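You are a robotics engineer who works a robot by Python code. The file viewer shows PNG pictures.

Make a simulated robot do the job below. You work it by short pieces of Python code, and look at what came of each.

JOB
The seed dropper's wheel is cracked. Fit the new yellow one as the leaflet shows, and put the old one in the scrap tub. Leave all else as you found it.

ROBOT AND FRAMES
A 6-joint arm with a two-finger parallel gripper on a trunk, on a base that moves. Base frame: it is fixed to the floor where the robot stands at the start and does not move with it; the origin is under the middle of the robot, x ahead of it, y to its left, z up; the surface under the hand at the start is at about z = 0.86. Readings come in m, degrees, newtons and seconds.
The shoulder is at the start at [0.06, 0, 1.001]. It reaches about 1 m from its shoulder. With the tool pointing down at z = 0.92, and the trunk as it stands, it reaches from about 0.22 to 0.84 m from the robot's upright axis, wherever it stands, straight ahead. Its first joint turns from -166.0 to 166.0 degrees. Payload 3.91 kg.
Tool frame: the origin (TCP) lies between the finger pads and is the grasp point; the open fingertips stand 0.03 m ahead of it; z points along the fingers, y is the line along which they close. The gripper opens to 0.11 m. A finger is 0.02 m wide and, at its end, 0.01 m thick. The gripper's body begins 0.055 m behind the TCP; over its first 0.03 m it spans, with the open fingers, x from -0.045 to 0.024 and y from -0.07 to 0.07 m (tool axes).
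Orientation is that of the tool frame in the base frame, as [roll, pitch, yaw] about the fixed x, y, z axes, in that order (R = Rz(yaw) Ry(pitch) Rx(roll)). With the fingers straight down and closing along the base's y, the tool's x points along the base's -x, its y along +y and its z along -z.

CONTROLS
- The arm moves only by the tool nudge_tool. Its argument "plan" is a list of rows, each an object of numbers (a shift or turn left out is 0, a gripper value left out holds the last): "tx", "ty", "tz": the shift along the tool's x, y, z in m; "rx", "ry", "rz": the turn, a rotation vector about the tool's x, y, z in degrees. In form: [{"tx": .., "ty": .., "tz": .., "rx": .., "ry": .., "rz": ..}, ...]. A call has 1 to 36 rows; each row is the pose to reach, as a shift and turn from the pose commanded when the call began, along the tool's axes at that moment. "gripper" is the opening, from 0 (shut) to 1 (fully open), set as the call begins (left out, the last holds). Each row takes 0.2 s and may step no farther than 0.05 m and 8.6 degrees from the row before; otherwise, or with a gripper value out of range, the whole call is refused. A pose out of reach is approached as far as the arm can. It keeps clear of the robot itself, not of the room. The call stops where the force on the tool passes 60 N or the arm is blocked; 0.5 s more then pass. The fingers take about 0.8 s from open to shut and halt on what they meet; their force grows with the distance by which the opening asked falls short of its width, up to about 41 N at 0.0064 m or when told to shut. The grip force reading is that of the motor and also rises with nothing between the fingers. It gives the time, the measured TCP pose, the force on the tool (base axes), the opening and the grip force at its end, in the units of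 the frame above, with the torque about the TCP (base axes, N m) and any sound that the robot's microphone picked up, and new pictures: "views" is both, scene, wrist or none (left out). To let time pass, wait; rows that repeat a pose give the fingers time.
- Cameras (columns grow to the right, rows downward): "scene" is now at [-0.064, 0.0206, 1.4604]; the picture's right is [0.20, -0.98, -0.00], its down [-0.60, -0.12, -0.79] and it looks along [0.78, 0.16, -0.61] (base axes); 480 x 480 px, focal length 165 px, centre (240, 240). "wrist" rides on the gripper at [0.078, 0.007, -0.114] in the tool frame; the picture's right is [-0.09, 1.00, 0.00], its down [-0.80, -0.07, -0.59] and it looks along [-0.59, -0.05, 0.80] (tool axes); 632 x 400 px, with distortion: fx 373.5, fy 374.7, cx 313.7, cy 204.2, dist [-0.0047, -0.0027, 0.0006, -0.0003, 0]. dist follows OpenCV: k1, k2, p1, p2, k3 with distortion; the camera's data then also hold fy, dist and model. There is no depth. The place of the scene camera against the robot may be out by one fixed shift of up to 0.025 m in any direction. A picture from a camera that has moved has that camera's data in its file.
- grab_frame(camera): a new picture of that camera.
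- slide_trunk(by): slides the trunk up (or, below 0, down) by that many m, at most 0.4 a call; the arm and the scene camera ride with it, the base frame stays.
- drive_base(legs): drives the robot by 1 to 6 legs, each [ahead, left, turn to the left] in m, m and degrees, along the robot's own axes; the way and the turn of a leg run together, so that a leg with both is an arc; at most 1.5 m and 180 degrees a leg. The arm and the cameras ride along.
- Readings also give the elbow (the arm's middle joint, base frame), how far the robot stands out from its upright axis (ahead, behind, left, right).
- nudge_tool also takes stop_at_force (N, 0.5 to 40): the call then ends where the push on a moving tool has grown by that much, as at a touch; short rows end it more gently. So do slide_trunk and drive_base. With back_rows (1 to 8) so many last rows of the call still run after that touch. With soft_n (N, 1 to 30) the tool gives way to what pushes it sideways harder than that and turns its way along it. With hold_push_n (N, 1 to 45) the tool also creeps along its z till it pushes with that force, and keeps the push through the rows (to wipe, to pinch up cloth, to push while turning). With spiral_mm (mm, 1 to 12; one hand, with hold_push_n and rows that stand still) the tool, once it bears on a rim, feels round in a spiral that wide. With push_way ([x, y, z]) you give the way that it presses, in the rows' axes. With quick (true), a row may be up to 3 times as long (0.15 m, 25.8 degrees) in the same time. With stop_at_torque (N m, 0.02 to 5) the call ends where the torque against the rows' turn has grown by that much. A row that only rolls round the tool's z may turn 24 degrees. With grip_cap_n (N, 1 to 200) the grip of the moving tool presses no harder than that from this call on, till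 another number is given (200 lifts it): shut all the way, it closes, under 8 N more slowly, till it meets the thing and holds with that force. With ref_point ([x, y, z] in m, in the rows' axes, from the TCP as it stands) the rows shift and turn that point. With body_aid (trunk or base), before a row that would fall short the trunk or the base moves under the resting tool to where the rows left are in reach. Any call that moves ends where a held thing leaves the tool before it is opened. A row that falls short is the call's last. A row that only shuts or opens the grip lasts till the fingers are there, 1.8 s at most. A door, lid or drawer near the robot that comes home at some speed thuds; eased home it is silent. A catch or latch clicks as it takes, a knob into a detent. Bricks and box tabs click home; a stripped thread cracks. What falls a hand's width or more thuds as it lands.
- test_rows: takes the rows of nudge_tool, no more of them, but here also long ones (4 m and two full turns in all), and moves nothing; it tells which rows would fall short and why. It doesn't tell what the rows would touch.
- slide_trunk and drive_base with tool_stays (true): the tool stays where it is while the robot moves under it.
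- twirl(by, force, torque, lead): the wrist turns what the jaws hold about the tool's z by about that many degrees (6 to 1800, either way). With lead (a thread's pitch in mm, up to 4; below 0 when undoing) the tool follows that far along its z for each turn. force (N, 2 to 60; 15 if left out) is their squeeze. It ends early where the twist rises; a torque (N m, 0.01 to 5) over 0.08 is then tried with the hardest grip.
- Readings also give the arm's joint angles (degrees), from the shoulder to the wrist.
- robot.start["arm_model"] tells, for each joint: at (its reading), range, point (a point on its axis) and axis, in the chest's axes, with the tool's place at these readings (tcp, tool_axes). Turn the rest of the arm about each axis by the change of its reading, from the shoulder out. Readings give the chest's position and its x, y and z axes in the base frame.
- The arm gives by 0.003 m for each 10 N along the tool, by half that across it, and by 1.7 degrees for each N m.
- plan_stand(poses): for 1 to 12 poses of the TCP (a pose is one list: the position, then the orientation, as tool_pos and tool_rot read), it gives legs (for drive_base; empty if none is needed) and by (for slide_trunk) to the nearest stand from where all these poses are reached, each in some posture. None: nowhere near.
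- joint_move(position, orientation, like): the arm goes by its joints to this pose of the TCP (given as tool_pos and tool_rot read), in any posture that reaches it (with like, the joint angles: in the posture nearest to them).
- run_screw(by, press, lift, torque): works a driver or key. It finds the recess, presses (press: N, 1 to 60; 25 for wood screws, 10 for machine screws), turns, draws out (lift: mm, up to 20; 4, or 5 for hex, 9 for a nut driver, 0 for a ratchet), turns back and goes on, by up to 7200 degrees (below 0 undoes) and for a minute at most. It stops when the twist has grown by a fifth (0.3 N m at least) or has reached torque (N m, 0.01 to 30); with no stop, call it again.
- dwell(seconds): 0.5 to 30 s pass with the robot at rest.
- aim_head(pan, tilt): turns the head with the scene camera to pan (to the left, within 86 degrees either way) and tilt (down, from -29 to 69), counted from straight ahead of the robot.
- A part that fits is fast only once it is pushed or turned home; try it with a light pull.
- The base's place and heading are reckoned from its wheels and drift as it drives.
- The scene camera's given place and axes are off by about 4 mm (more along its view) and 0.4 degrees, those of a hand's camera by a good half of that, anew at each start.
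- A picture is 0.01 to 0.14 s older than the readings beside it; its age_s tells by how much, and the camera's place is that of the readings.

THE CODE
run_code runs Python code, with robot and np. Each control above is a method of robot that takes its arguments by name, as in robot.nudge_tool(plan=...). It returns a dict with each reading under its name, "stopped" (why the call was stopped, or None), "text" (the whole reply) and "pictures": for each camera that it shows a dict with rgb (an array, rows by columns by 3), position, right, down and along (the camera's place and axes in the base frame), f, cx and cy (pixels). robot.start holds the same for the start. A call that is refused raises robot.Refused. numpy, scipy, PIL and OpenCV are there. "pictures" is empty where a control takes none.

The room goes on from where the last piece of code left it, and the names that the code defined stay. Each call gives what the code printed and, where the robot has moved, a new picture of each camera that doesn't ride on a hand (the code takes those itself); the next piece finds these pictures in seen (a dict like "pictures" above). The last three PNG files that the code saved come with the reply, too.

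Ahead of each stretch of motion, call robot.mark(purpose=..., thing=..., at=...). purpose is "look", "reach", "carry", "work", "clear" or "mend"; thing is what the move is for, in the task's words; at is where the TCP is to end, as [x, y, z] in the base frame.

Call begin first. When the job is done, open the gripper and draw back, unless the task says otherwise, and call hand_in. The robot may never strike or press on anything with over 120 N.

Request:
begin()

```text
The code runs in /workdir/runs/start0.
t: 0.0
tool_pos: [0.3735, -0.321, 1.0684]
tool_rot: [-180.0, -0.1, 180.0]
ft_force: [-0.2, -0.2, 0.4]
ft_torque: [-0.02, 0.03, 0.0]
width: 0.11
grasp_force: 0.0
joint angles: [37.3, 21.4, 0.0, 84.4, 0.0, 74.2, -37.3]
elbow: [0.1477, -0.0708, 1.4192]
trunk travel left (down, up): [-0.416, 0.124]
robot x, y, heading: [0.0016, -0.0021, -0.4]
stands out: [0.465, 0.28, 0.28, 0.391]
chest position: [0.0007, -0.0008, 1.0012]
chest axes: [[1.0, 0.0, -0.0005], [0.0, 1.0, 0.0009], [0.0005, -0.0009, 1.0]]
head pan, tilt: [11.7, 37.4]
at 0 s; pictures: scene
```

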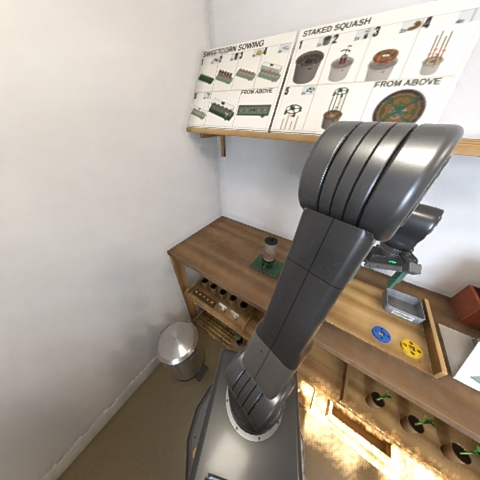

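```python
from PIL import Image
import json
s=robot.start
for k,v in s.items():
    if k!='pictures': print(k,':',v)
print(s['pictures'].keys())
def save(p,name,scale=1,box=None):
    im=Image.fromarray(p['rgb'] if isinstance(p,dict) else p)
    if box: im=im.crop(box)
    if scale!=1: im=im.resize((int(im.width*scale),int(im.height*scale)),Image.LANCZOS)
    im.save(name)
r=robot.grab_frame(camera='wrist')
print(r['text'])
w=r['pictures']['wrist']
print({k:v for k,v in w.items() if k!='rgb'})
save(w,'w0.png',2)
sc=robot.grab_frame(camera='scene')['pictures']['scene']
print({k:v for k,v in sc.items() if k!='rgb'})
save(sc,'s0.png',2.5)
```

```text
stopped : None
text : t: 0.0
tool_pos: [0.3735, -0.321, 1.0684]
tool_rot: [-180.0, -0.1, 180.0]
ft_force: [-0.2, -0.2, 0.4]
ft_torque: [-0.02, 0.03, 0.0]
width: 0.11
grasp_force: 0.0
joint angles: [37.3, 21.4, 0.0, 84.4, 0.0, 74.2, -37.3]
elbow: [0.1477, -0.0708, 1.4192]
trunk travel left (down, up): [-0.416, 0.124]
robot x, y, heading: [0.0016, -0.0021, -0.4]
stands out: [0.465, 0.28, 0.28, 0.391]
chest position: [0.0007, -0.0008, 1.0012]
chest axes: [[1.0, 0.0, -0.0005], [0.0, 1.0, 0.0009], [0.0005, -0.0009, 1.0]]
head pan, tilt: [11.7, 37.4]
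t : 0.0
tool_pos : [0.3735, -0.321, 1.0684]
tool_rot : [-180.0, -0.1, 180.0]
ft_force : [-0.2, -0.2, 0.4]
ft_torque : [-0.02, 0.03, 0.0]
width : 0.11
grasp_force : 0.0
joint angles : [37.3, 21.4, 0.0, 84.4, 0.0, 74.2, -37.3]
elbow : [0.1477, -0.0708, 1.4192]
trunk travel left (down, up) : [-0.416, 0.124]
robot x, y, heading : [0.0016, -0.0021, -0.4]
stands out : [0.465, 0.28, 0.28, 0.391]
chest position : [0.0007, -0.0008, 1.0012]
chest axes : [[1.0, 0.0, -0.0005], [0.0, 1.0, 0.0009], [0.0005, -0.0009, 1.0]]
head pan, tilt : [11.7, 37.4]
arm_model : {'at': [37.32, 21.42, 0.0, 84.43, 0.0, 74.15, -37.32], 'range': [[-164.0, 164.0], [-84.0, 118.0], [0.0, 0.0], [2.0, 152.0], [-164.0, 164.0], [-115.0, 115.0], [-172.0, 172.0]], 'point': [[0.0596, 0.0007, -0.1799], [0.0595, 0.0009, 0.0001], [0.0969, -0.0276, 0.1203], [0.1472, -0.0658, 0.4188], [0.2245, -0.1248, 0.3393], [0.3723, -0.3194, 0.2727], [0.3724, -0.3194, 0.2027]], 'axis': [[0.0005, -0.0009, -1.0], [0.6063, 0.7953, -0.0004], [0.0, 0.0, 0.0], [0.6063, 0.7953, -0.0004], [0.7652, -0.5834, -0.2723], [0.6062, 0.7953, -0.0005], [0.0004, -0.0009, -1.0]], 'slides': [False, False, False, False, False, False, False], 'tcp': [0.3724, -0.3195, 0.0677], 'tool_axes': [[-1.0, 0.0, -0.0004], [0.0, 1.0, -0.0009], [0.0004, -0.0009, -1.0]]}
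dict_keys(['scene', 'wrist'])
taken
{'position': array([ 0.297 , -0.3138,  1.1813]), 'right': array([0.087 , 0.9962, 0.001 ]), 'down': array([ 0.8006, -0.0706,  0.595 ]), 'along': array([ 0.5928, -0.051 , -0.8038]), 'f': 373.5, 'cx': 313.7, 'cy': 204.2, 'fy': 374.7, 'dist': array([-0.0047, -0.0027,  0.0006, -0.0003,  0.    ]), 'model': 'radial', 'age_s': 0.031}
{'position': array([-0.064 ,  0.0206,  1.4604]), 'right': array([ 2.024e-01, -9.793e-01, -9.000e-04]), 'down': array([-0.5952, -0.1223, -0.7942]), 'along': array([ 0.7776,  0.1613, -0.6077]), 'f': 165.3, 'cx': 240.0, 'cy': 240.0, 'age_s': 0.026}
at 0 s; pictures: w0.png, s0.png
```

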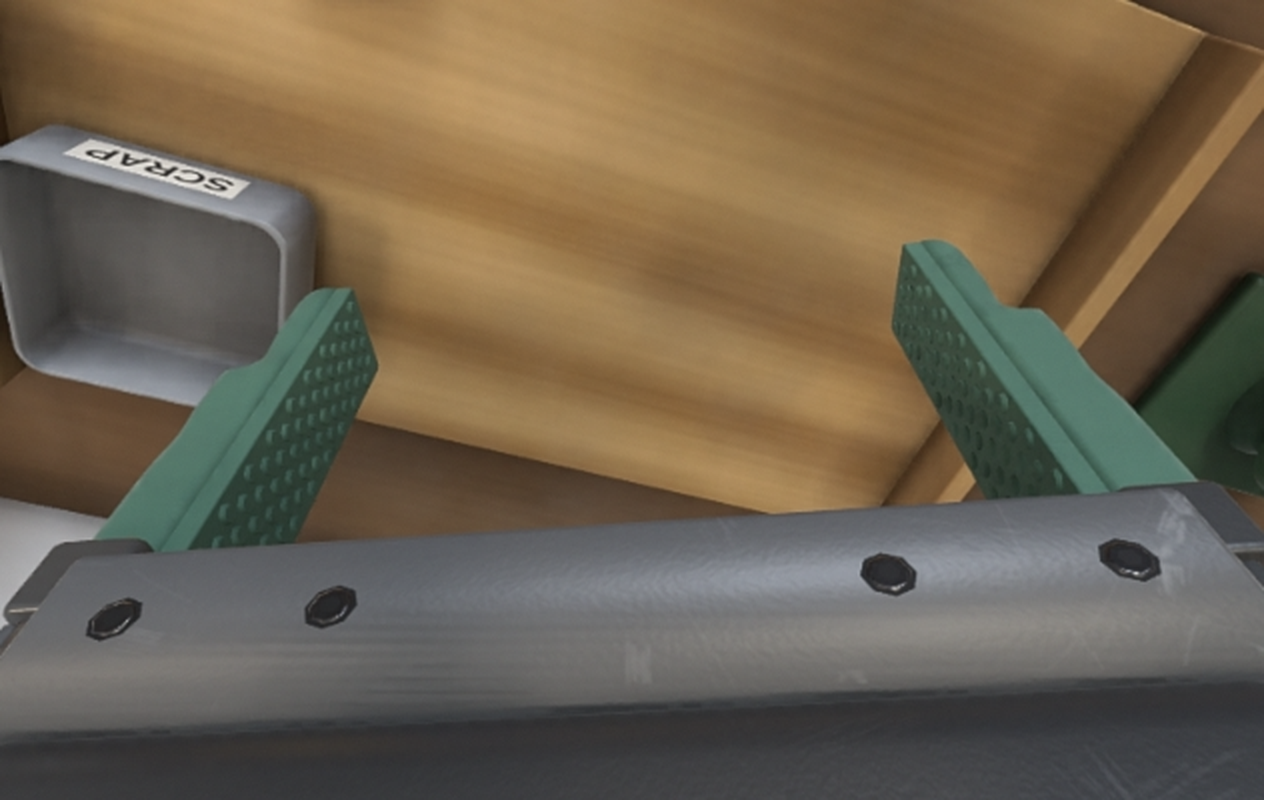

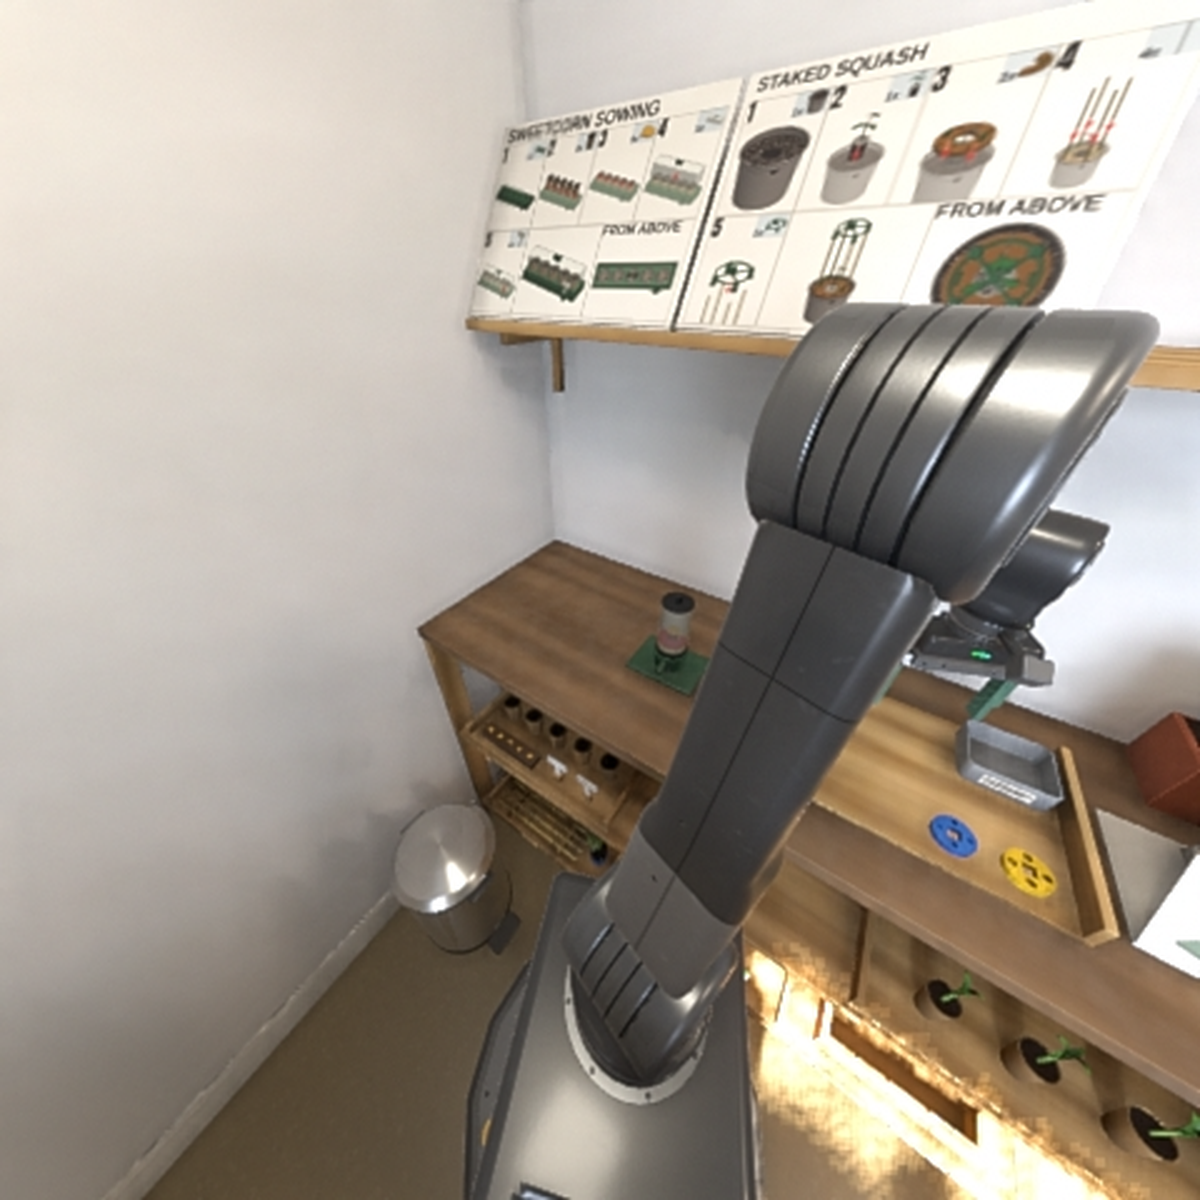

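```python
import cv2
def ray(p,u,v):
    if 'dist' in p and p.get('dist') is not None:
        K=np.array([[p['f'],0,p['cx']],[0,p['fy'],p['cy']],[0,0,1.]])
        x,y=cv2.undistortPoints(np.array([[[u,v]]],float),K,np.array(p['dist'],float))[0,0]
    else:
        x=(u-p['cx'])/p['f'];y=(v-p['cy'])/p['f']
    d=np.array(p['along'])+x*np.array(p['right'])+y*np.array(p['down'])
    return d/np.linalg.norm(d)
def hit(p,u,v,z):
    d=ray(p,u,v);o=np.array(p['position'])
    return o+d*(z-o[2])/d[2]
def proj(p,P):
    d=np.array(P)-np.array(p['position'])
    x=d@p['right']/(d@p['along']);y=d@p['down']/(d@p['along'])
    if p.get('dist') is not None:
        k1,k2,p1,p2,k3=p['dist'];r2=x*x+y*y
        s=1+k1*r2+k2*r2*r2
        x,y=x*s+2*p1*x*y+p2*(r2+2*x*x),y*s+p1*(r2+2*y*y)+2*p2*x*y
    return np.array([p['cx']+p['f']*x,p['cy']+p.get('fy',p['f'])*y])
np.set_printoptions(precision=4,suppress=True)
for n,(u,v) in dict(drop=(267,266),blue=(381,334),yel=(411,349),tub=(404,310),leaf=(475,375),c1=(168,252),c2=(222,216)).items():
    print(n,hit(sc,u,v,0.86))
robot.mark(purpose='look',thing='leaflet',at=[0.3735,-0.321,1.0684])
r=robot.aim_head(pan=-72,tilt=42)
print(r['text'])
s1=r['pictures']['scene'];save(s1,'s1.png',2.5)
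```

```text
drop [0.5235 0.0059 0.86  ]
blue [ 0.2825 -0.4005  0.86  ]
yel [ 0.2512 -0.4738  0.86  ]
tub [ 0.3975 -0.5272  0.86  ]
leaf [ 0.2125 -0.6148  0.86  ]
c1 [0.5195 0.5434 0.86  ]
c2 [0.9629 0.369  0.86  ]
t: 2.0
tool_pos: [0.3735, -0.3213, 1.0682]
tool_rot: [179.9, -0.2, 180.0]
ft_force: [0.2, -0.7, 0.5]
ft_torque: [0.01, -0.04, 0.01]
width: 0.11
grasp_force: 0.0
joint angles: [37.4, 21.5, 0.0, 84.4, 0.0, 74.2, -37.4]
elbow: [0.1477, -0.0708, 1.4192]
trunk travel left (down, up): [-0.416, 0.124]
robot x, y, heading: [0.0016, -0.0021, -0.4]
stands out: [0.466, 0.28, 0.28, 0.392]
chest position: [0.0007, -0.0008, 1.0012]
chest axes: [[1.0, 0.0, -0.0005], [0.0, 1.0, 0.0009], [0.0005, -0.0009, 1.0]]
head pan, tilt: [-72.0, 42.0]
at 2 s; pictures: scene, s1.png
```

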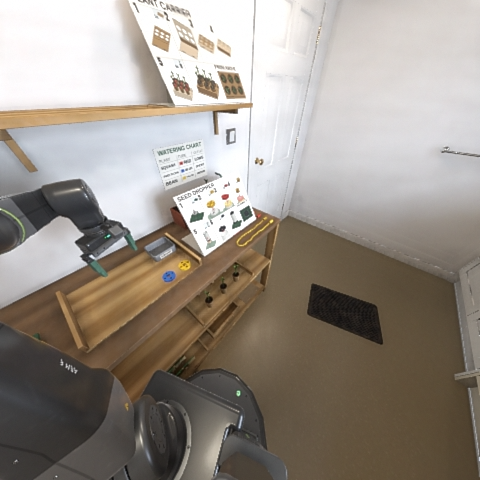

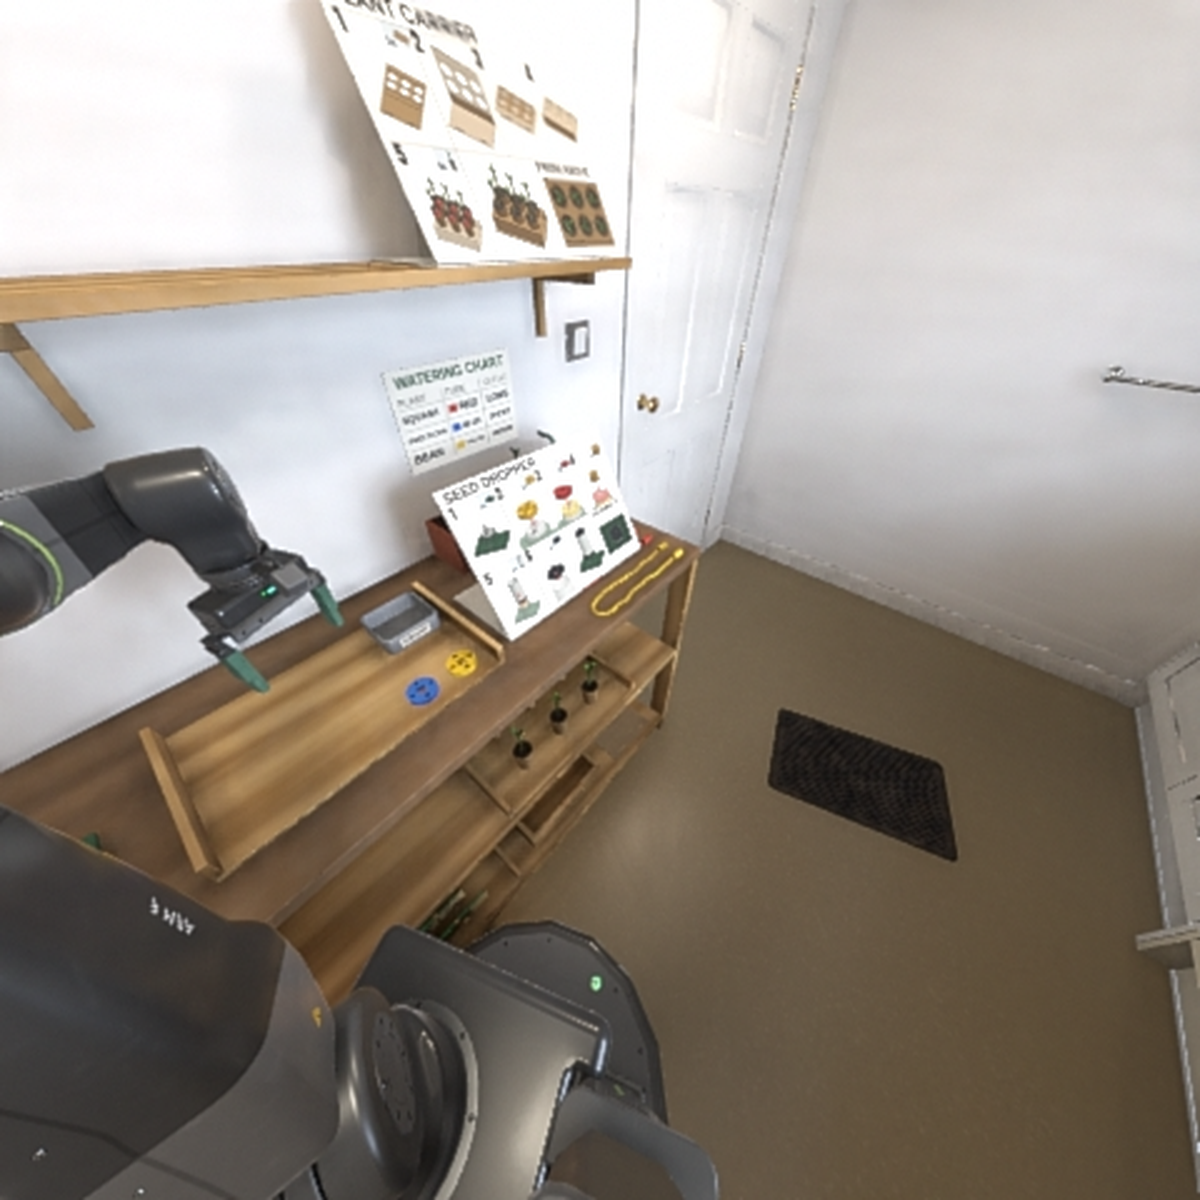

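```python
def avg(cam,n=6):
    ps=[robot.grab_frame(camera=cam)['pictures'][cam] for _ in range(n)]
    p=dict(ps[-1]);p['rgb']=np.mean([q['rgb'].astype(float) for q in ps],0).round().astype(np.uint8)
    return p
s1=avg('scene',6)
print({k:v for k,v in s1.items() if k!='rgb'})
save(s1,'a.png',10,(160,160,280,270))
src=np.float32([[173,197],[243.5,171],[257,219],[204,256]])
H=cv2.getPerspectiveTransform(src,np.float32([[0,0],[1200,0],[1200,800],[0,800]]))
Image.fromarray(cv2.warpPerspective(s1['rgb'],H,(1200,800),flags=cv2.INTER_CUBIC)).save('b.png')
save(sc,'c.png',14,(240,225,300,290))
for uv in [(204,256),(257,219),(169,277),(184.5,265),(160,250)]: print(hit(s1,*uv,0.86))
```

```text
{'position': array([-0.1374, -0.0993,  1.4518]), 'right': array([-0.9509, -0.3094,  0.0002]), 'down': array([-0.2074,  0.6369, -0.7425]), 'along': array([ 0.2297, -0.7061, -0.6698]), 'f': 165.3, 'cx': 240.0, 'cy': 240.0, 'age_s': 0.034}
[ 0.1951 -0.5597  0.86  ]
[ 0.0254 -0.9414  0.86  ]
[ 0.2814 -0.4041  0.86  ]
[ 0.2542 -0.4821  0.86  ]
[ 0.4234 -0.528   0.86  ]
at 2 s; pictures: a.png, b.png, c.png
```

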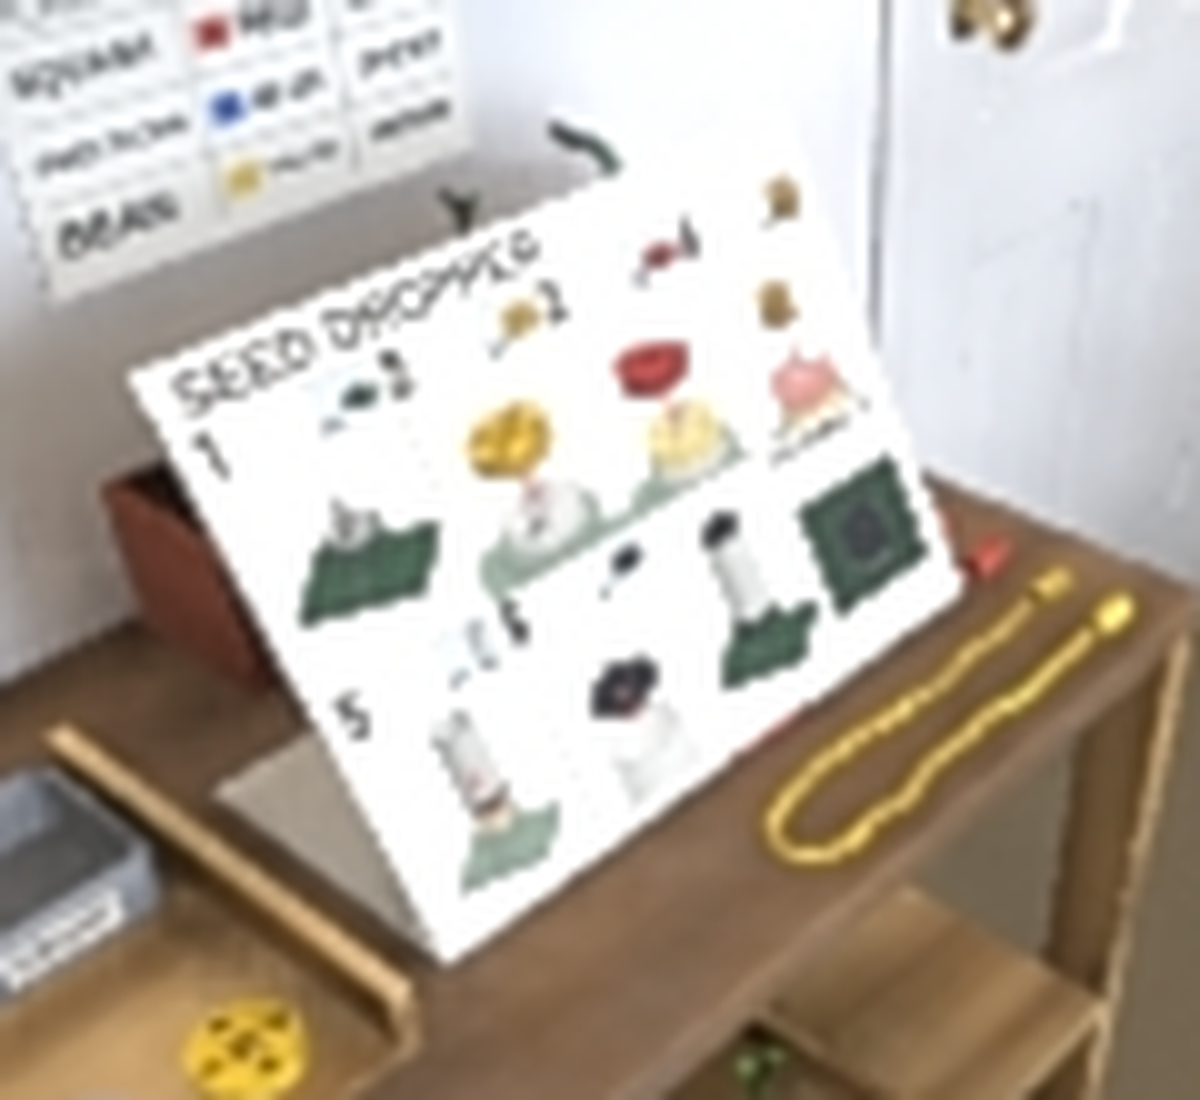

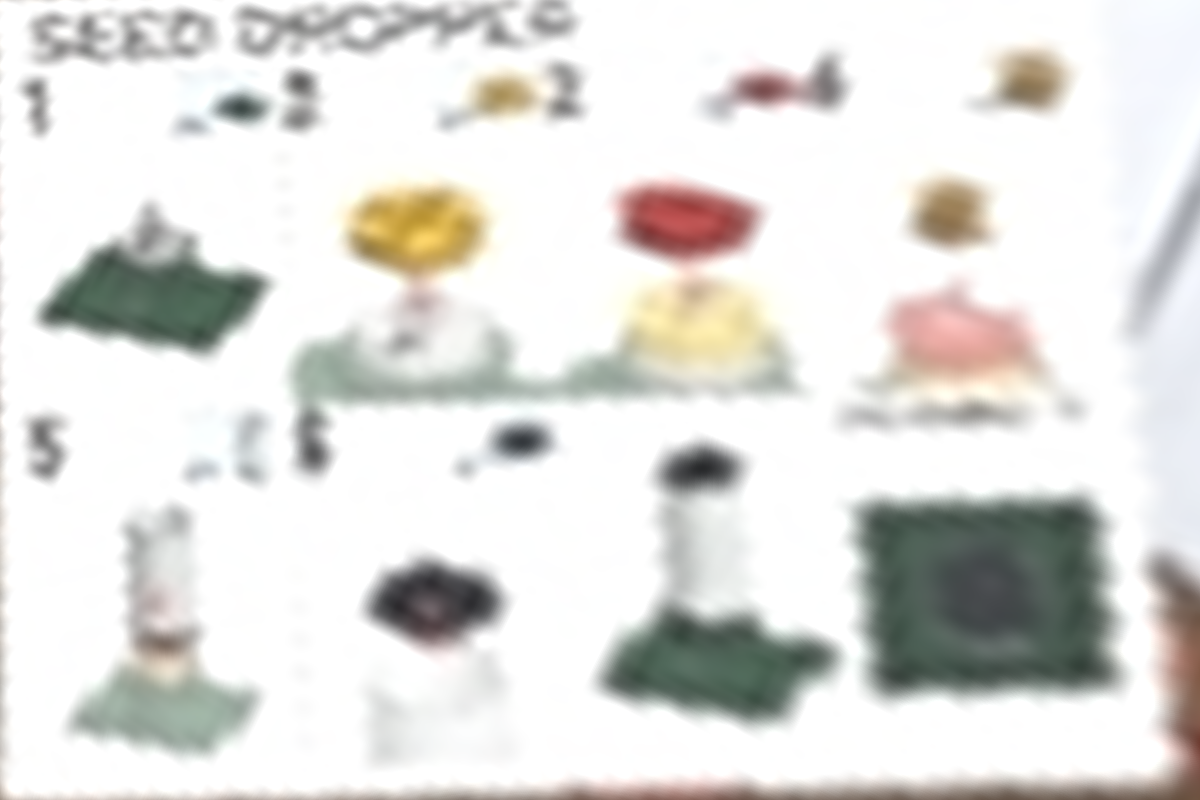

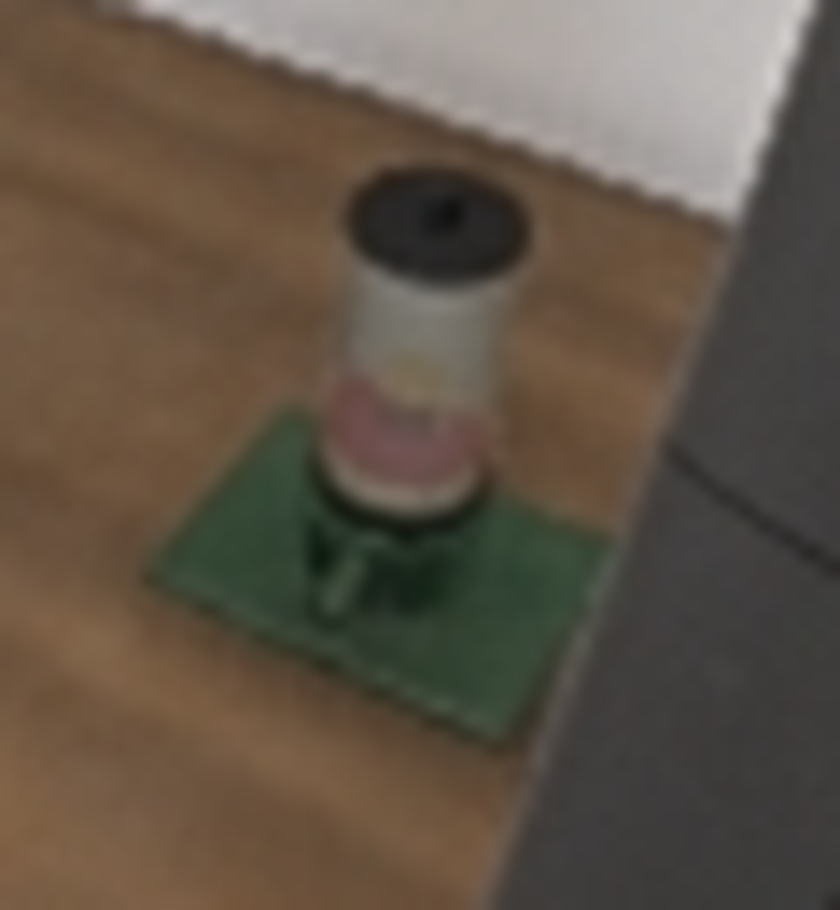

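```python
from scipy.spatial.transform import Rotation as Rot, Slerp
A=hit(s1,204.5,256.5,0.85);B=hit(s1,256.5,219,0.85)
e=(B-A)/np.linalg.norm(B-A);print(A,B,e,np.linalg.norm(B-A))
d=ray(s1,172.5,197);o=s1['position'];t=((A-o)@e)/(d@e);C=o+t*d;print(C,C-A,np.linalg.norm(C-A))
D=C+B-A;cen=(A+D)/2;print(cen)
def Rdown(az,tilt=0):
    # az: azimuth of the tool's -x (where the camera looks); tilt leans the fingers that way
    return Rot.from_euler('z',az,degrees=True)*Rot.from_euler('y',-tilt,degrees=True)*Rot.from_matrix(np.diag([-1,1,-1.]))
R0=Rot.from_euler('xyz',robot.start['tool_rot'],degrees=True);p0=np.array(robot.start['tool_pos'])
CAM={k:R0.inv().apply(w[k]) for k in('right','down','along')};CAM['position']=R0.inv().apply(w['position']-p0);print(CAM)
def camat(p,R):
    c={k:v for k,v in w.items() if k!='rgb'}
    for k in('right','down','along'):c[k]=R.apply(CAM[k])
    c['position']=np.array(p)+R.apply(CAM['position']);return c
for p,az,tl in [([0.12,-0.60,1.22],-55,18),([0.08,-0.62,1.22],-45,18),([0.06,-0.64,1.22],-40,18),([0.06,-0.64,1.25],-40,14)]:
    c=camat(p,Rdown(az,tl));print(p,c['position'],[proj(c,X).round() for X in(A,B,C,D)])
```

```text
[ 0.1969 -0.5653  0.85  ] [ 0.0311 -0.9546  0.85  ] [-0.3917 -0.9201  0.    ] 0.42315821018251176
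[ 0.3361 -0.6246  1.1159] [ 0.1392 -0.0593  0.2659] 0.30591879055580173
[ 0.1836 -0.7896  0.9829]
{'right': array([-0.087 ,  0.9962, -0.0012]), 'down': array([-0.7996, -0.0706, -0.5964]), 'along': array([-0.5942, -0.051 ,  0.8028]), 'position': array([ 0.0767,  0.0072, -0.1128])}
[0.12, -0.6, 1.22] [ 0.0641 -0.5076  1.3035] [array([ 389., -110.]), array([136., 105.]), array([522., 181.]), array([189., 305.])]
[0.08, -0.62, 1.22] [ 0.0089 -0.5387  1.3035] [array([424., -80.]), array([127.,  83.]), array([522., 208.]), array([168., 298.])]
[0.06, -0.64, 1.22] [-0.0179 -0.5652  1.3035] [array([445., -67.]), array([128.,  69.]), array([528., 218.]), array([162., 293.])]
[0.06, -0.64, 1.25] [-0.0133 -0.5691  1.3409] [array([435., -48.]), array([140.,  79.]), array([519., 209.]), array([166., 291.])]
at 2 s; pictures: none, as the robot has not moved
```

```python
for p,az,tl in [([0.04,-0.60,1.24],-45,20),([0.04,-0.60,1.22],-48,20),([0.03,-0.62,1.21],-45,22),([0.02,-0.64,1.20],-40,22),([0.0,-0.64,1.19],-38,25)]:
    c=camat(p,Rdown(az,tl));print(p,c['position'],[proj(c,X).round() for X in(A,B,C,D)])
class S: pass
st=S();st.p=p0.copy();st.R=R0
def rows_for(way,step=0.04,rstep=7.5,p=None,R=None,ease=True):
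    # way: list of (pos,Rot) waypoints -> rows relative to the commanded pose
    p=st.p if p is None else p;R=st.R if R is None else R
    rows=[];pp,RR=p,R
    for wp in way:
        q,Q=np.array(wp[0],float),wp[1] if wp[1] is not None else RR
        sp=wp[2] if len(wp)>2 else step
        n=max(1,int(np.ceil(max(np.linalg.norm(q-pp)/sp,np.degrees((RR.inv()*Q).magnitude())/rstep)-1e-9)))
        sl=Slerp([0,1],Rot.concatenate([RR,Q]))
        for i in range(1,n+1):
            t=i/n;x=R.inv().apply(pp+(q-pp)*t-p);rv=(R.inv()*sl(t)).as_rotvec(degrees=True)
            rows.append(dict(zip(('tx','ty','tz','rx','ry','rz'),map(float,[*x,*rv]))))
        pp,RR=q,Q
    return rows,pp,RR
def brief(r):
    print({k:r[k] for k in('t','tool_pos','tool_rot','ft_force','ft_torque','width','grasp_force','joint angles','stopped') if k in r})
    skip=('t:','tool_pos','tool_rot','ft_force:','ft_torque','width','grasp_force','joint angles','elbow','trunk travel','robot x','stands out','chest','head pan')
    for l in r['text'].split('\n'):
        if not l.startswith(skip):print('  >',l)
def sync(r):
    st.p=np.array(r['tool_pos']);st.R=Rot.from_euler('xyz',r['tool_rot'],degrees=True)
def go(way,step=0.04,rstep=7.5,grip=None,**kw):
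    rows,pp,RR=rows_for(way,step,rstep)
    if grip is not None: kw['gripper']=float(grip)
    r=robot.nudge_tool(plan=rows,**kw)
    st.p,st.R=pp,RR;st.r=r
    if r['stopped'] or any(k in kw for k in('soft_n','hold_push_n')): sync(r)
    brief(r);return r
rows,_,_=rows_for([([0.02,-0.64,1.20],Rdown(-40,22))])
print(len(rows));print(robot.test_rows(plan=rows)['text'])
```

```text
[0.04, -0.6, 1.24] [-0.0331 -0.5167  1.3197] [array([429., -58.]), array([150.,  87.]), array([513., 206.]), array([193., 285.])]
[0.04, -0.6, 1.22] [-0.0287 -0.513   1.2997] [array([438., -58.]), array([160., 102.]), array([536., 216.]), array([208., 300.])]
[0.03, -0.62, 1.21] [-0.0451 -0.5348  1.2858] [array([458., -70.]), array([155.,  84.]), array([547., 218.]), array([204., 293.])]
[0.02, -0.64, 1.2] [-0.0622 -0.5616  1.2758] [array([473., -58.]), array([147.,  74.]), array([546., 233.]), array([189., 296.])]
[0.0, -0.64, 1.19] [-0.0879 -0.5622  1.2598] [array([482., -52.]), array([147.,  67.]), array([541., 238.]), array([192., 290.])]
13
every row is in reach
at 2 s; pictures: scene
```

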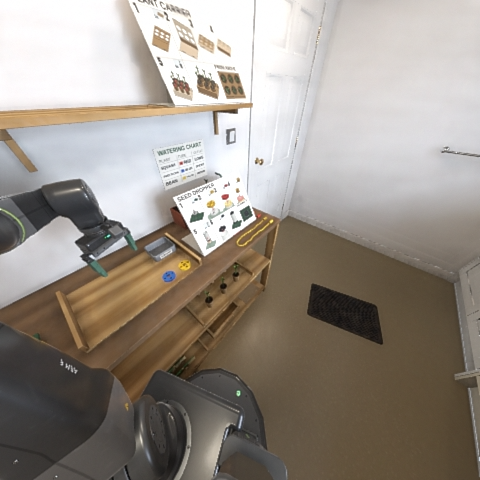

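```python
from scipy.optimize import least_squares
def f(x):
    R=Rot.from_rotvec(x[3:])*Rdown(-40,18);c=camat(x[:3],R)
    tgt=[(450,0),(170,15),(470,240),(165,262)]
    res=np.concatenate([proj(c,X)-t for X,t in zip((A,B,C,D),tgt)])
    return np.r_[res,(x[:3]-[0.1,-0.58,1.18])*250]
o=least_squares(f,[0.02,-0.64,1.2,0,0,0]);Rv=Rot.from_rotvec(o.x[3:])*Rdown(-40,18);pv=o.x[:3]
c=camat(pv,Rv);print(pv,Rv.as_matrix(),c['position'],[proj(c,X).round() for X in(A,B,C,D)])
rows,_,_=rows_for([(pv,Rv)]);print(len(rows),robot.test_rows(plan=rows)['text'])
```

```text
[ 0.0204 -0.5862  1.2473] [[-0.8202  0.5321  0.2099]
 [ 0.456   0.8298 -0.3216]
 [-0.3453 -0.1681 -0.9233]] [-0.0624 -0.5089  1.3237] [array([461., -11.]), array([161.,  40.]), array([468., 247.]), array([156., 244.])]
12 every row is in reach
at 2 s; pictures: scene
```

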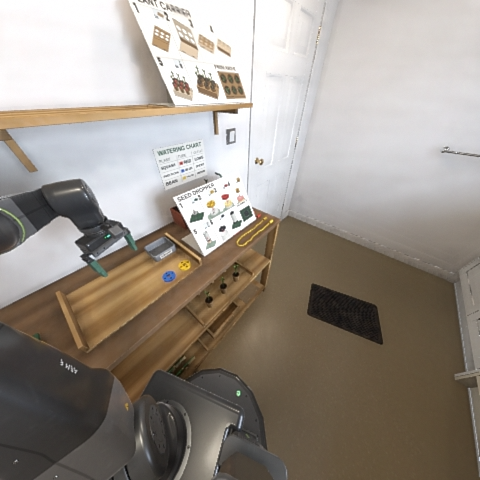

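```python
def f(x):
    R=Rot.from_rotvec(x[3:])*Rdown(-40,18);c=camat(x[:3],R)
    tgt=[(510,-5),(180,5),(520,262),(178,268)]
    res=np.concatenate([proj(c,X)-t for X,t in zip((A,B,C,D),tgt)])
    return np.r_[res,(x[:3]-[0.1,-0.58,1.18])*200]
o=least_squares(f,[0.02,-0.64,1.2,0,0,0]);Rv=Rot.from_rotvec(o.x[3:])*Rdown(-40,18);pv=o.x[:3]
c=camat(pv,Rv);print(pv,Rv.as_matrix(),c['position'],[proj(c,X).round() for X in(A,B,C,D)])
rows,_,_=rows_for([(pv,Rv)]);tt=robot.test_rows(plan=rows)['text'];print(tt)
if 'every row' in tt:
    robot.mark(purpose='look',thing='leaflet',at=list(map(float,pv)))
    go([(pv,Rv)])
    wl=avg('wrist',4);save(wl['rgb'][::-1,::-1].copy(),'a.png',2.4)
```

```text
[-0.0069 -0.6586  1.2165] [[-0.8409  0.4696  0.2689]
 [ 0.3919  0.8712 -0.2956]
 [-0.3731 -0.1432 -0.9167]] [-0.0984 -0.5889  1.2902] [array([517., -11.]), array([175.,  24.]), array([519., 265.]), array([170., 253.])]
every row is in reach
{'t': 5.8, 'tool_pos': [-0.0103, -0.6583, 1.2168], 'tool_rot': [-171.1, 22.0, 155.1], 'ft_force': [-0.1, 1.5, -0.4], 'ft_torque': [0.0, 0.01, 0.02], 'width': 0.11, 'grasp_force': 0.0, 'joint angles': [96.0, 40.5, 0.0, 31.4, 17.4, 91.7, -66.4], 'stopped': None}
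  > joints allow a turn about the tool's z of: [230.0, -100.0]
at 6 s; pictures: scene, a.png
```

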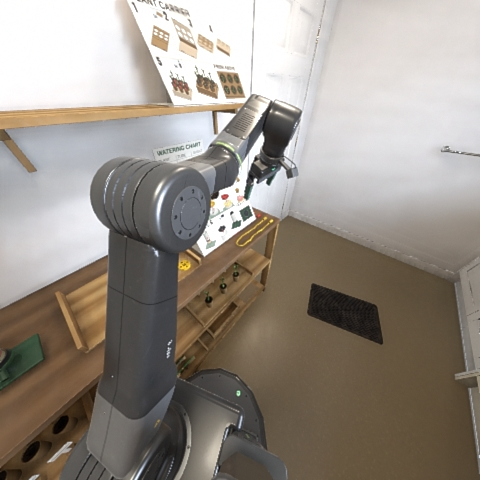

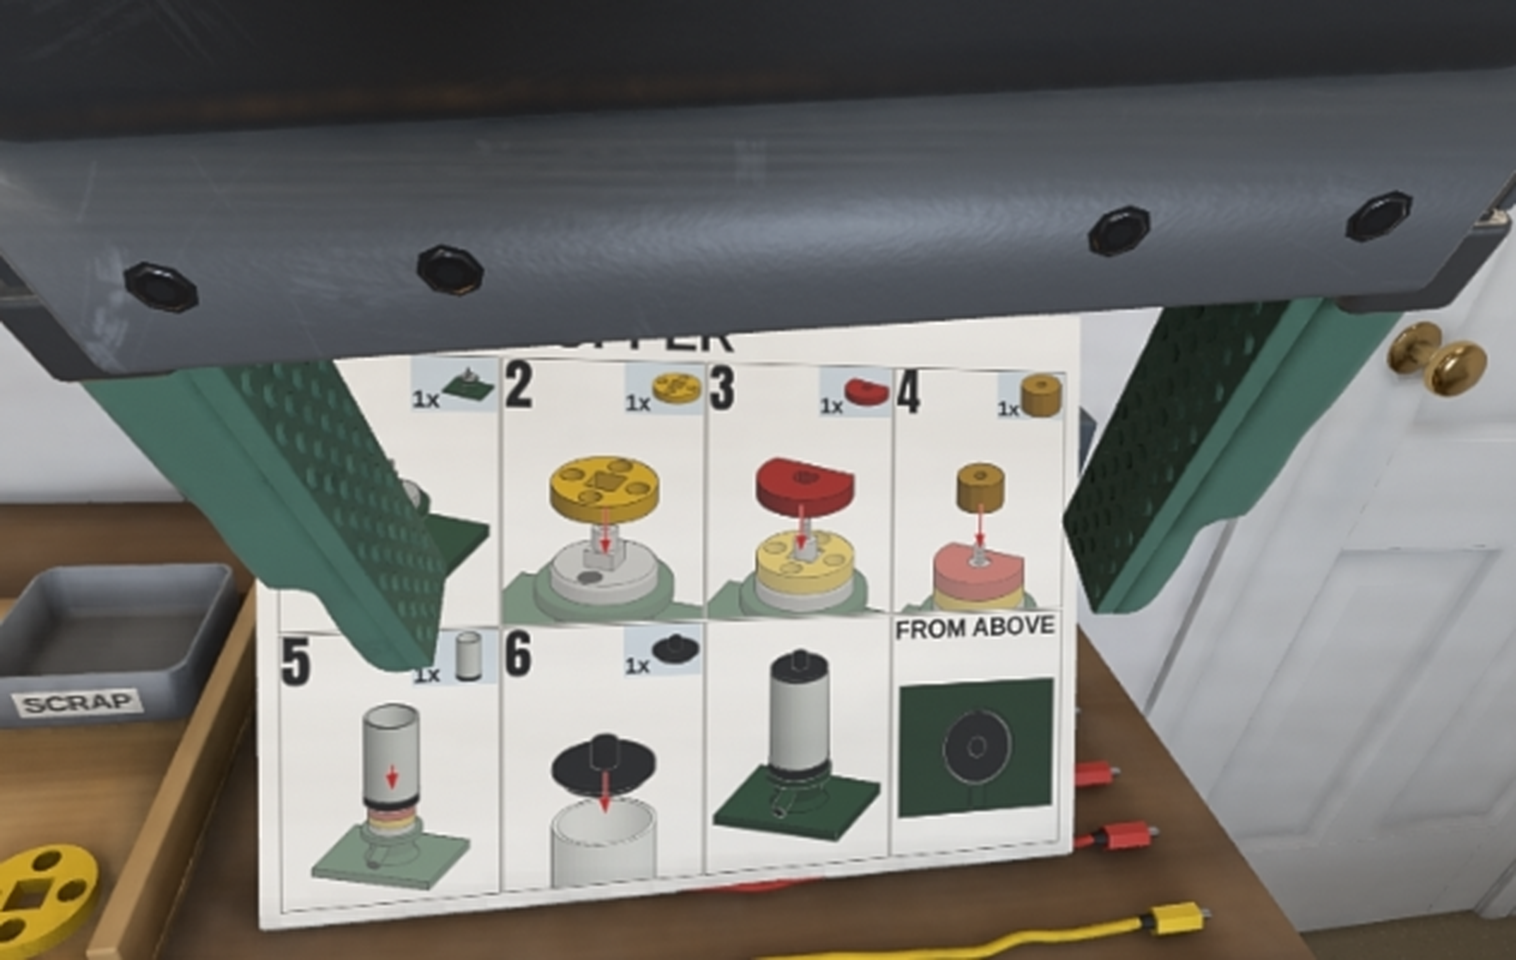

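```python
wl=avg('wrist',10);im=wl['rgb'][::-1,::-1].copy()
save(im,'a.png',7,(205,145,450,265))
save(im,'b.png',5,(105,250,455,390))
save(im,'c.png',12,(295,180,440,262))
```

```text
at 6 s; pictures: a.png, b.png, c.png
```

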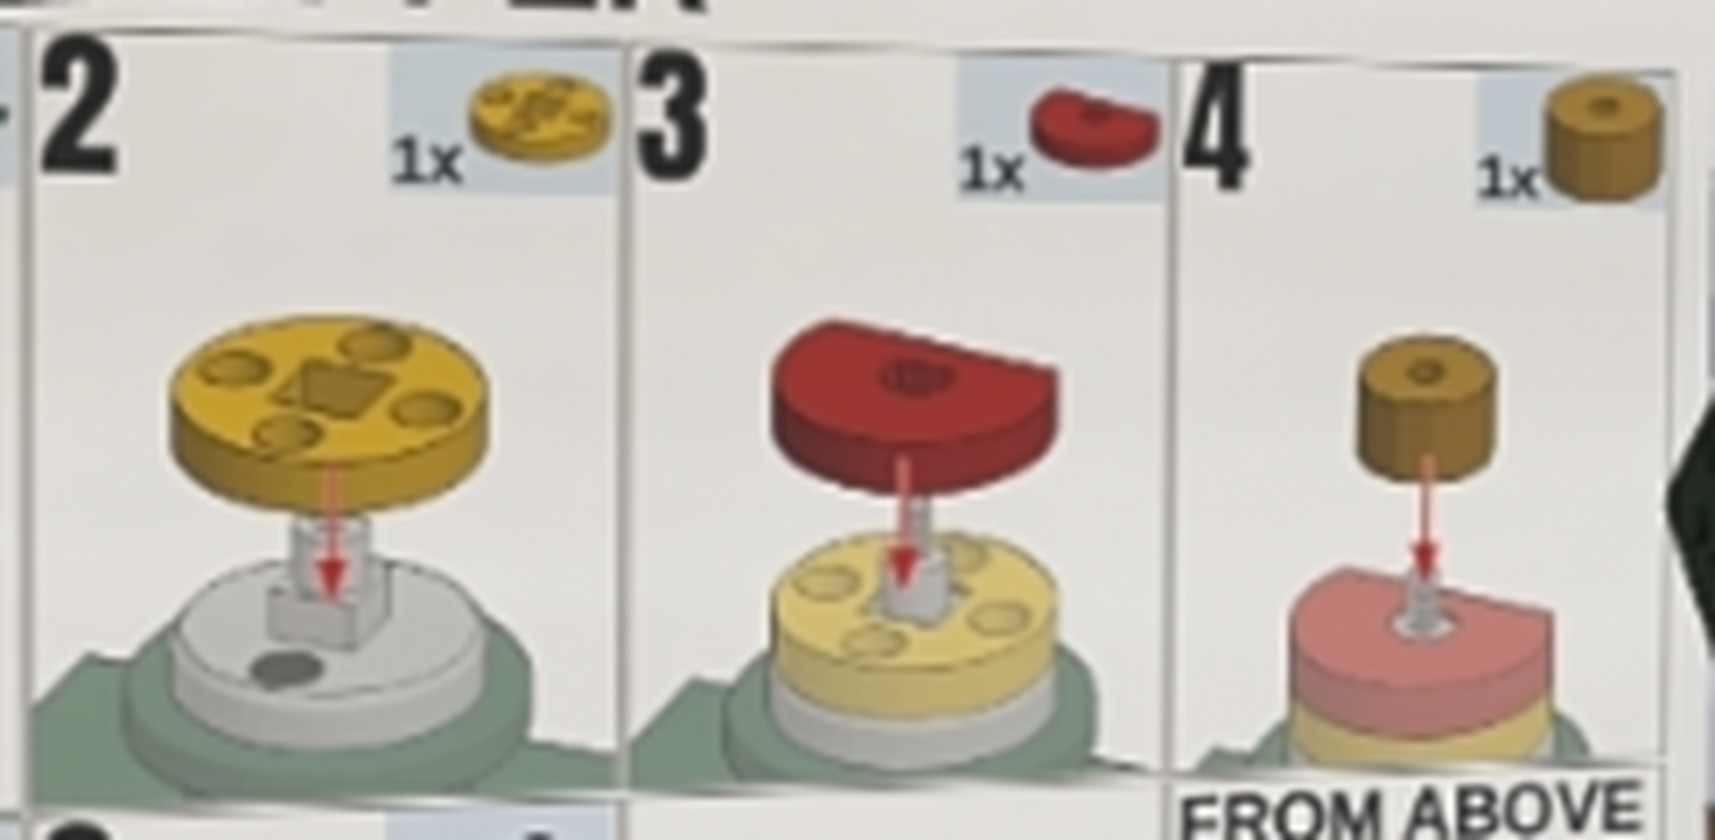

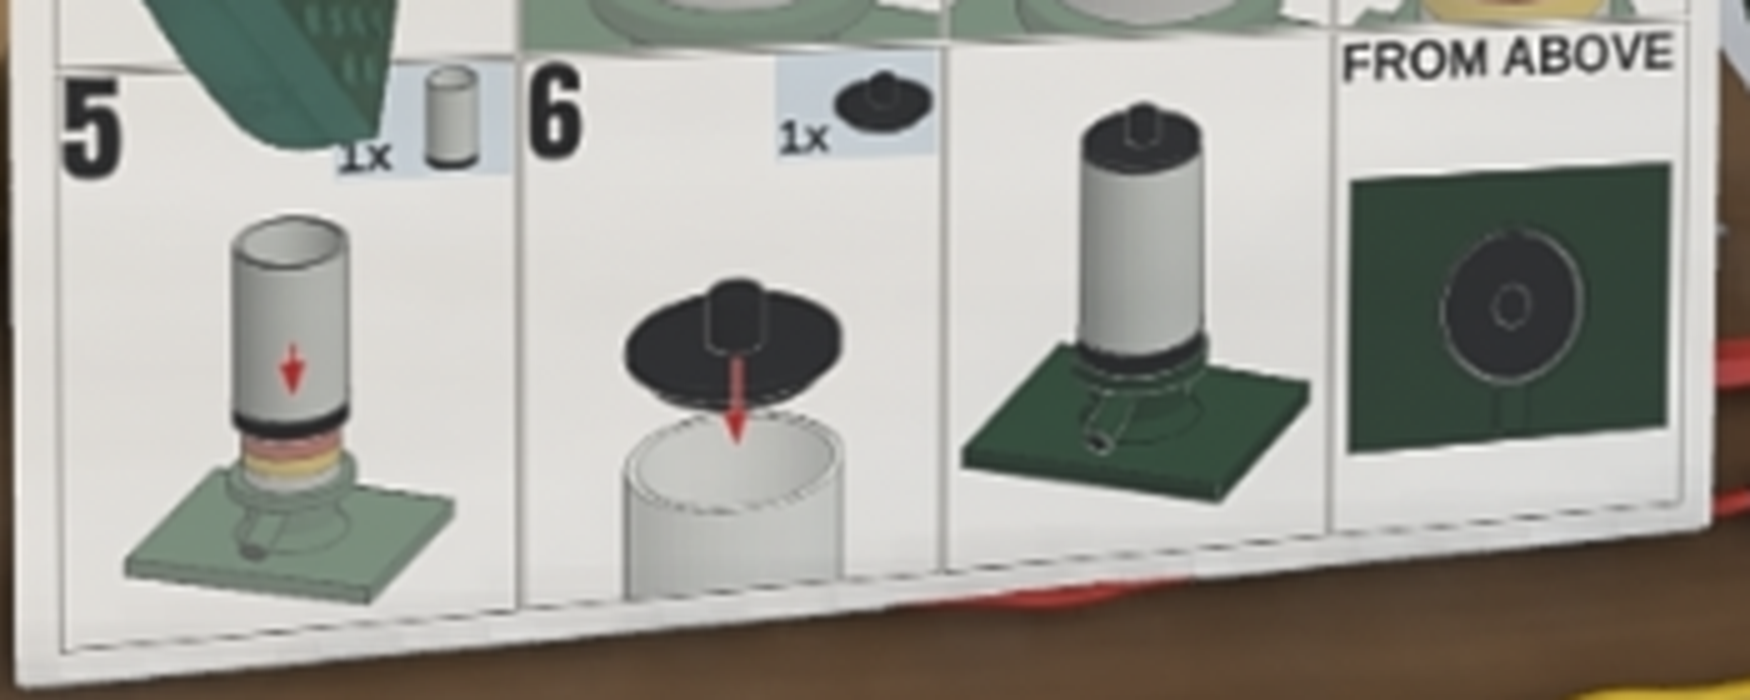

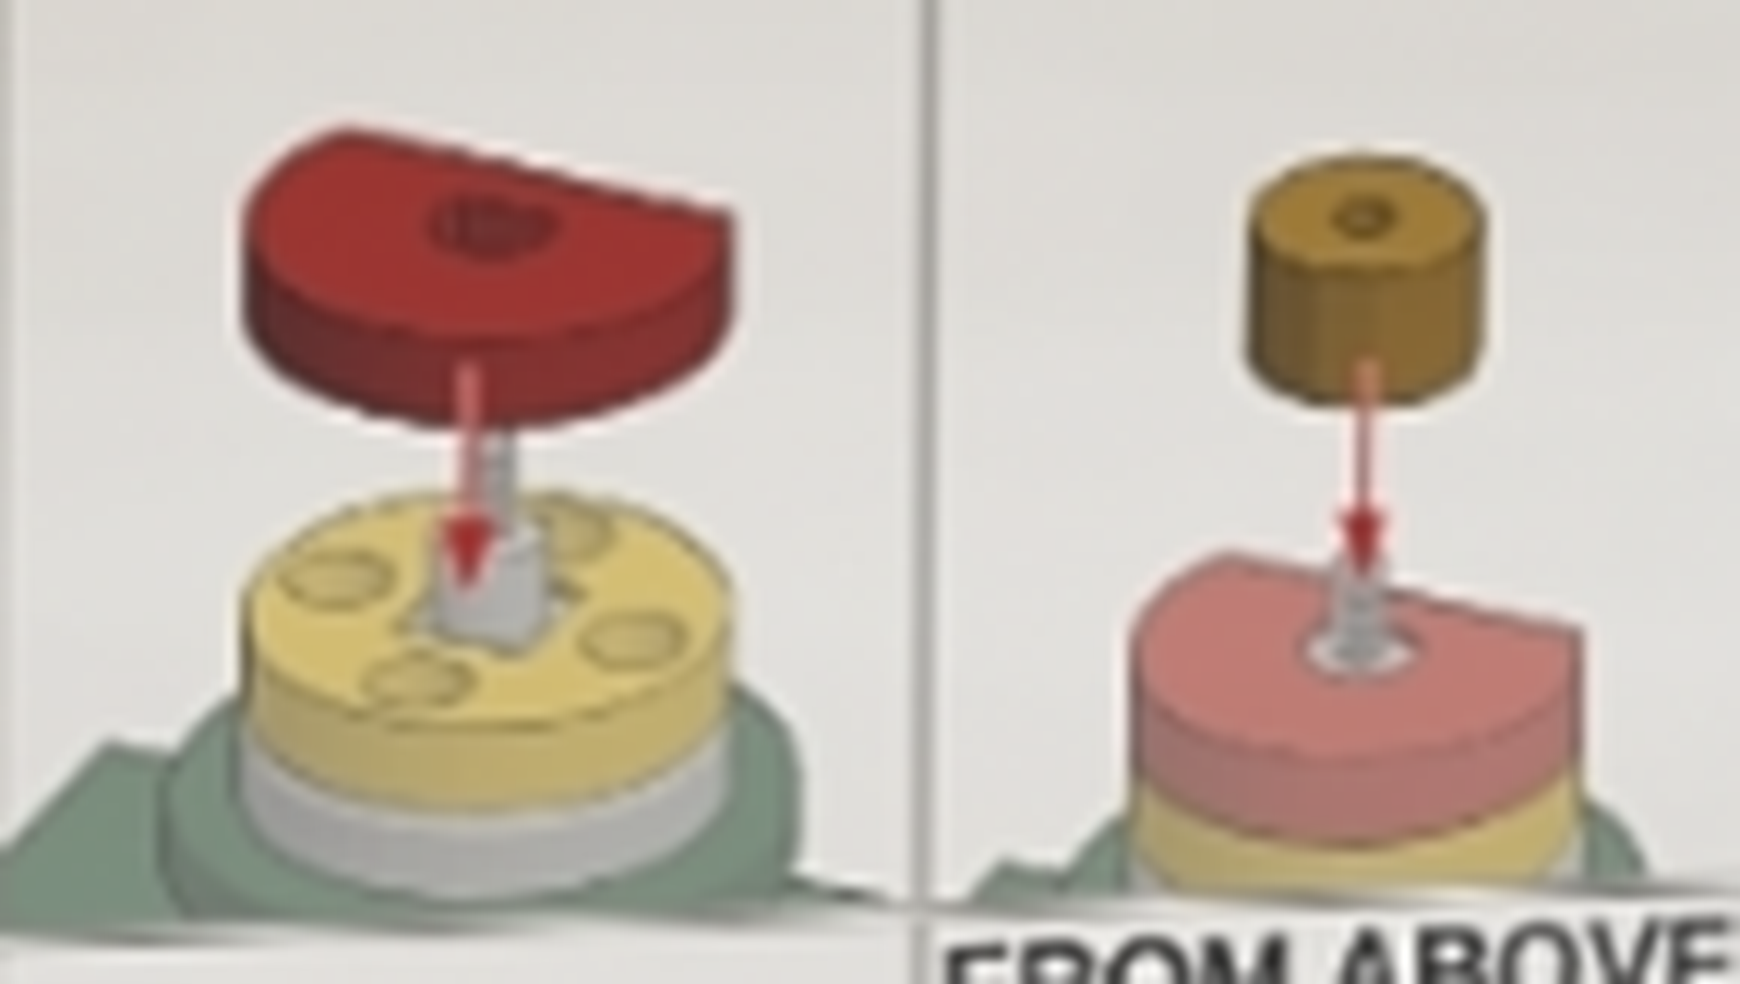

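```python
s1b=avg('scene',3)
robot.mark(purpose='look',thing='seed dropper',at=list(map(float,pv)))
r=robot.aim_head(pan=-25,tilt=42);brief(r)
s2=avg('scene',8);print({k:v for k,v in s2.items() if k!='rgb'})
save(s2,'a.png',3)
u,v=proj(s2,[0.52,0,0.92]).astype(int);print(u,v)
save(s2,'b.png',14,(u-35,v-35,u+35,v+35))
```

```text
{'t': 7.4, 'tool_pos': [-0.0103, -0.6584, 1.2168], 'tool_rot': [-171.1, 22.0, 155.1], 'ft_force': [-0.2, -0.1, 0.5], 'ft_torque': [-0.04, 0.04, -0.04], 'width': 0.11, 'grasp_force': 0.0, 'joint angles': [96.0, 40.5, 0.0, 31.4, 17.4, 91.7, -66.4], 'stopped': None}
{'position': array([-0.0777, -0.0467,  1.4517]), 'right': array([-0.424 , -0.9057, -0.0022]), 'down': array([-0.6054,  0.2852, -0.7431]), 'along': array([ 0.6736, -0.3137, -0.6692]), 'f': 165.3, 'cx': 240.0, 'cy': 240.0, 'age_s': 0.036}
174 250
at 7 s; pictures: scene, a.png, b.png
```

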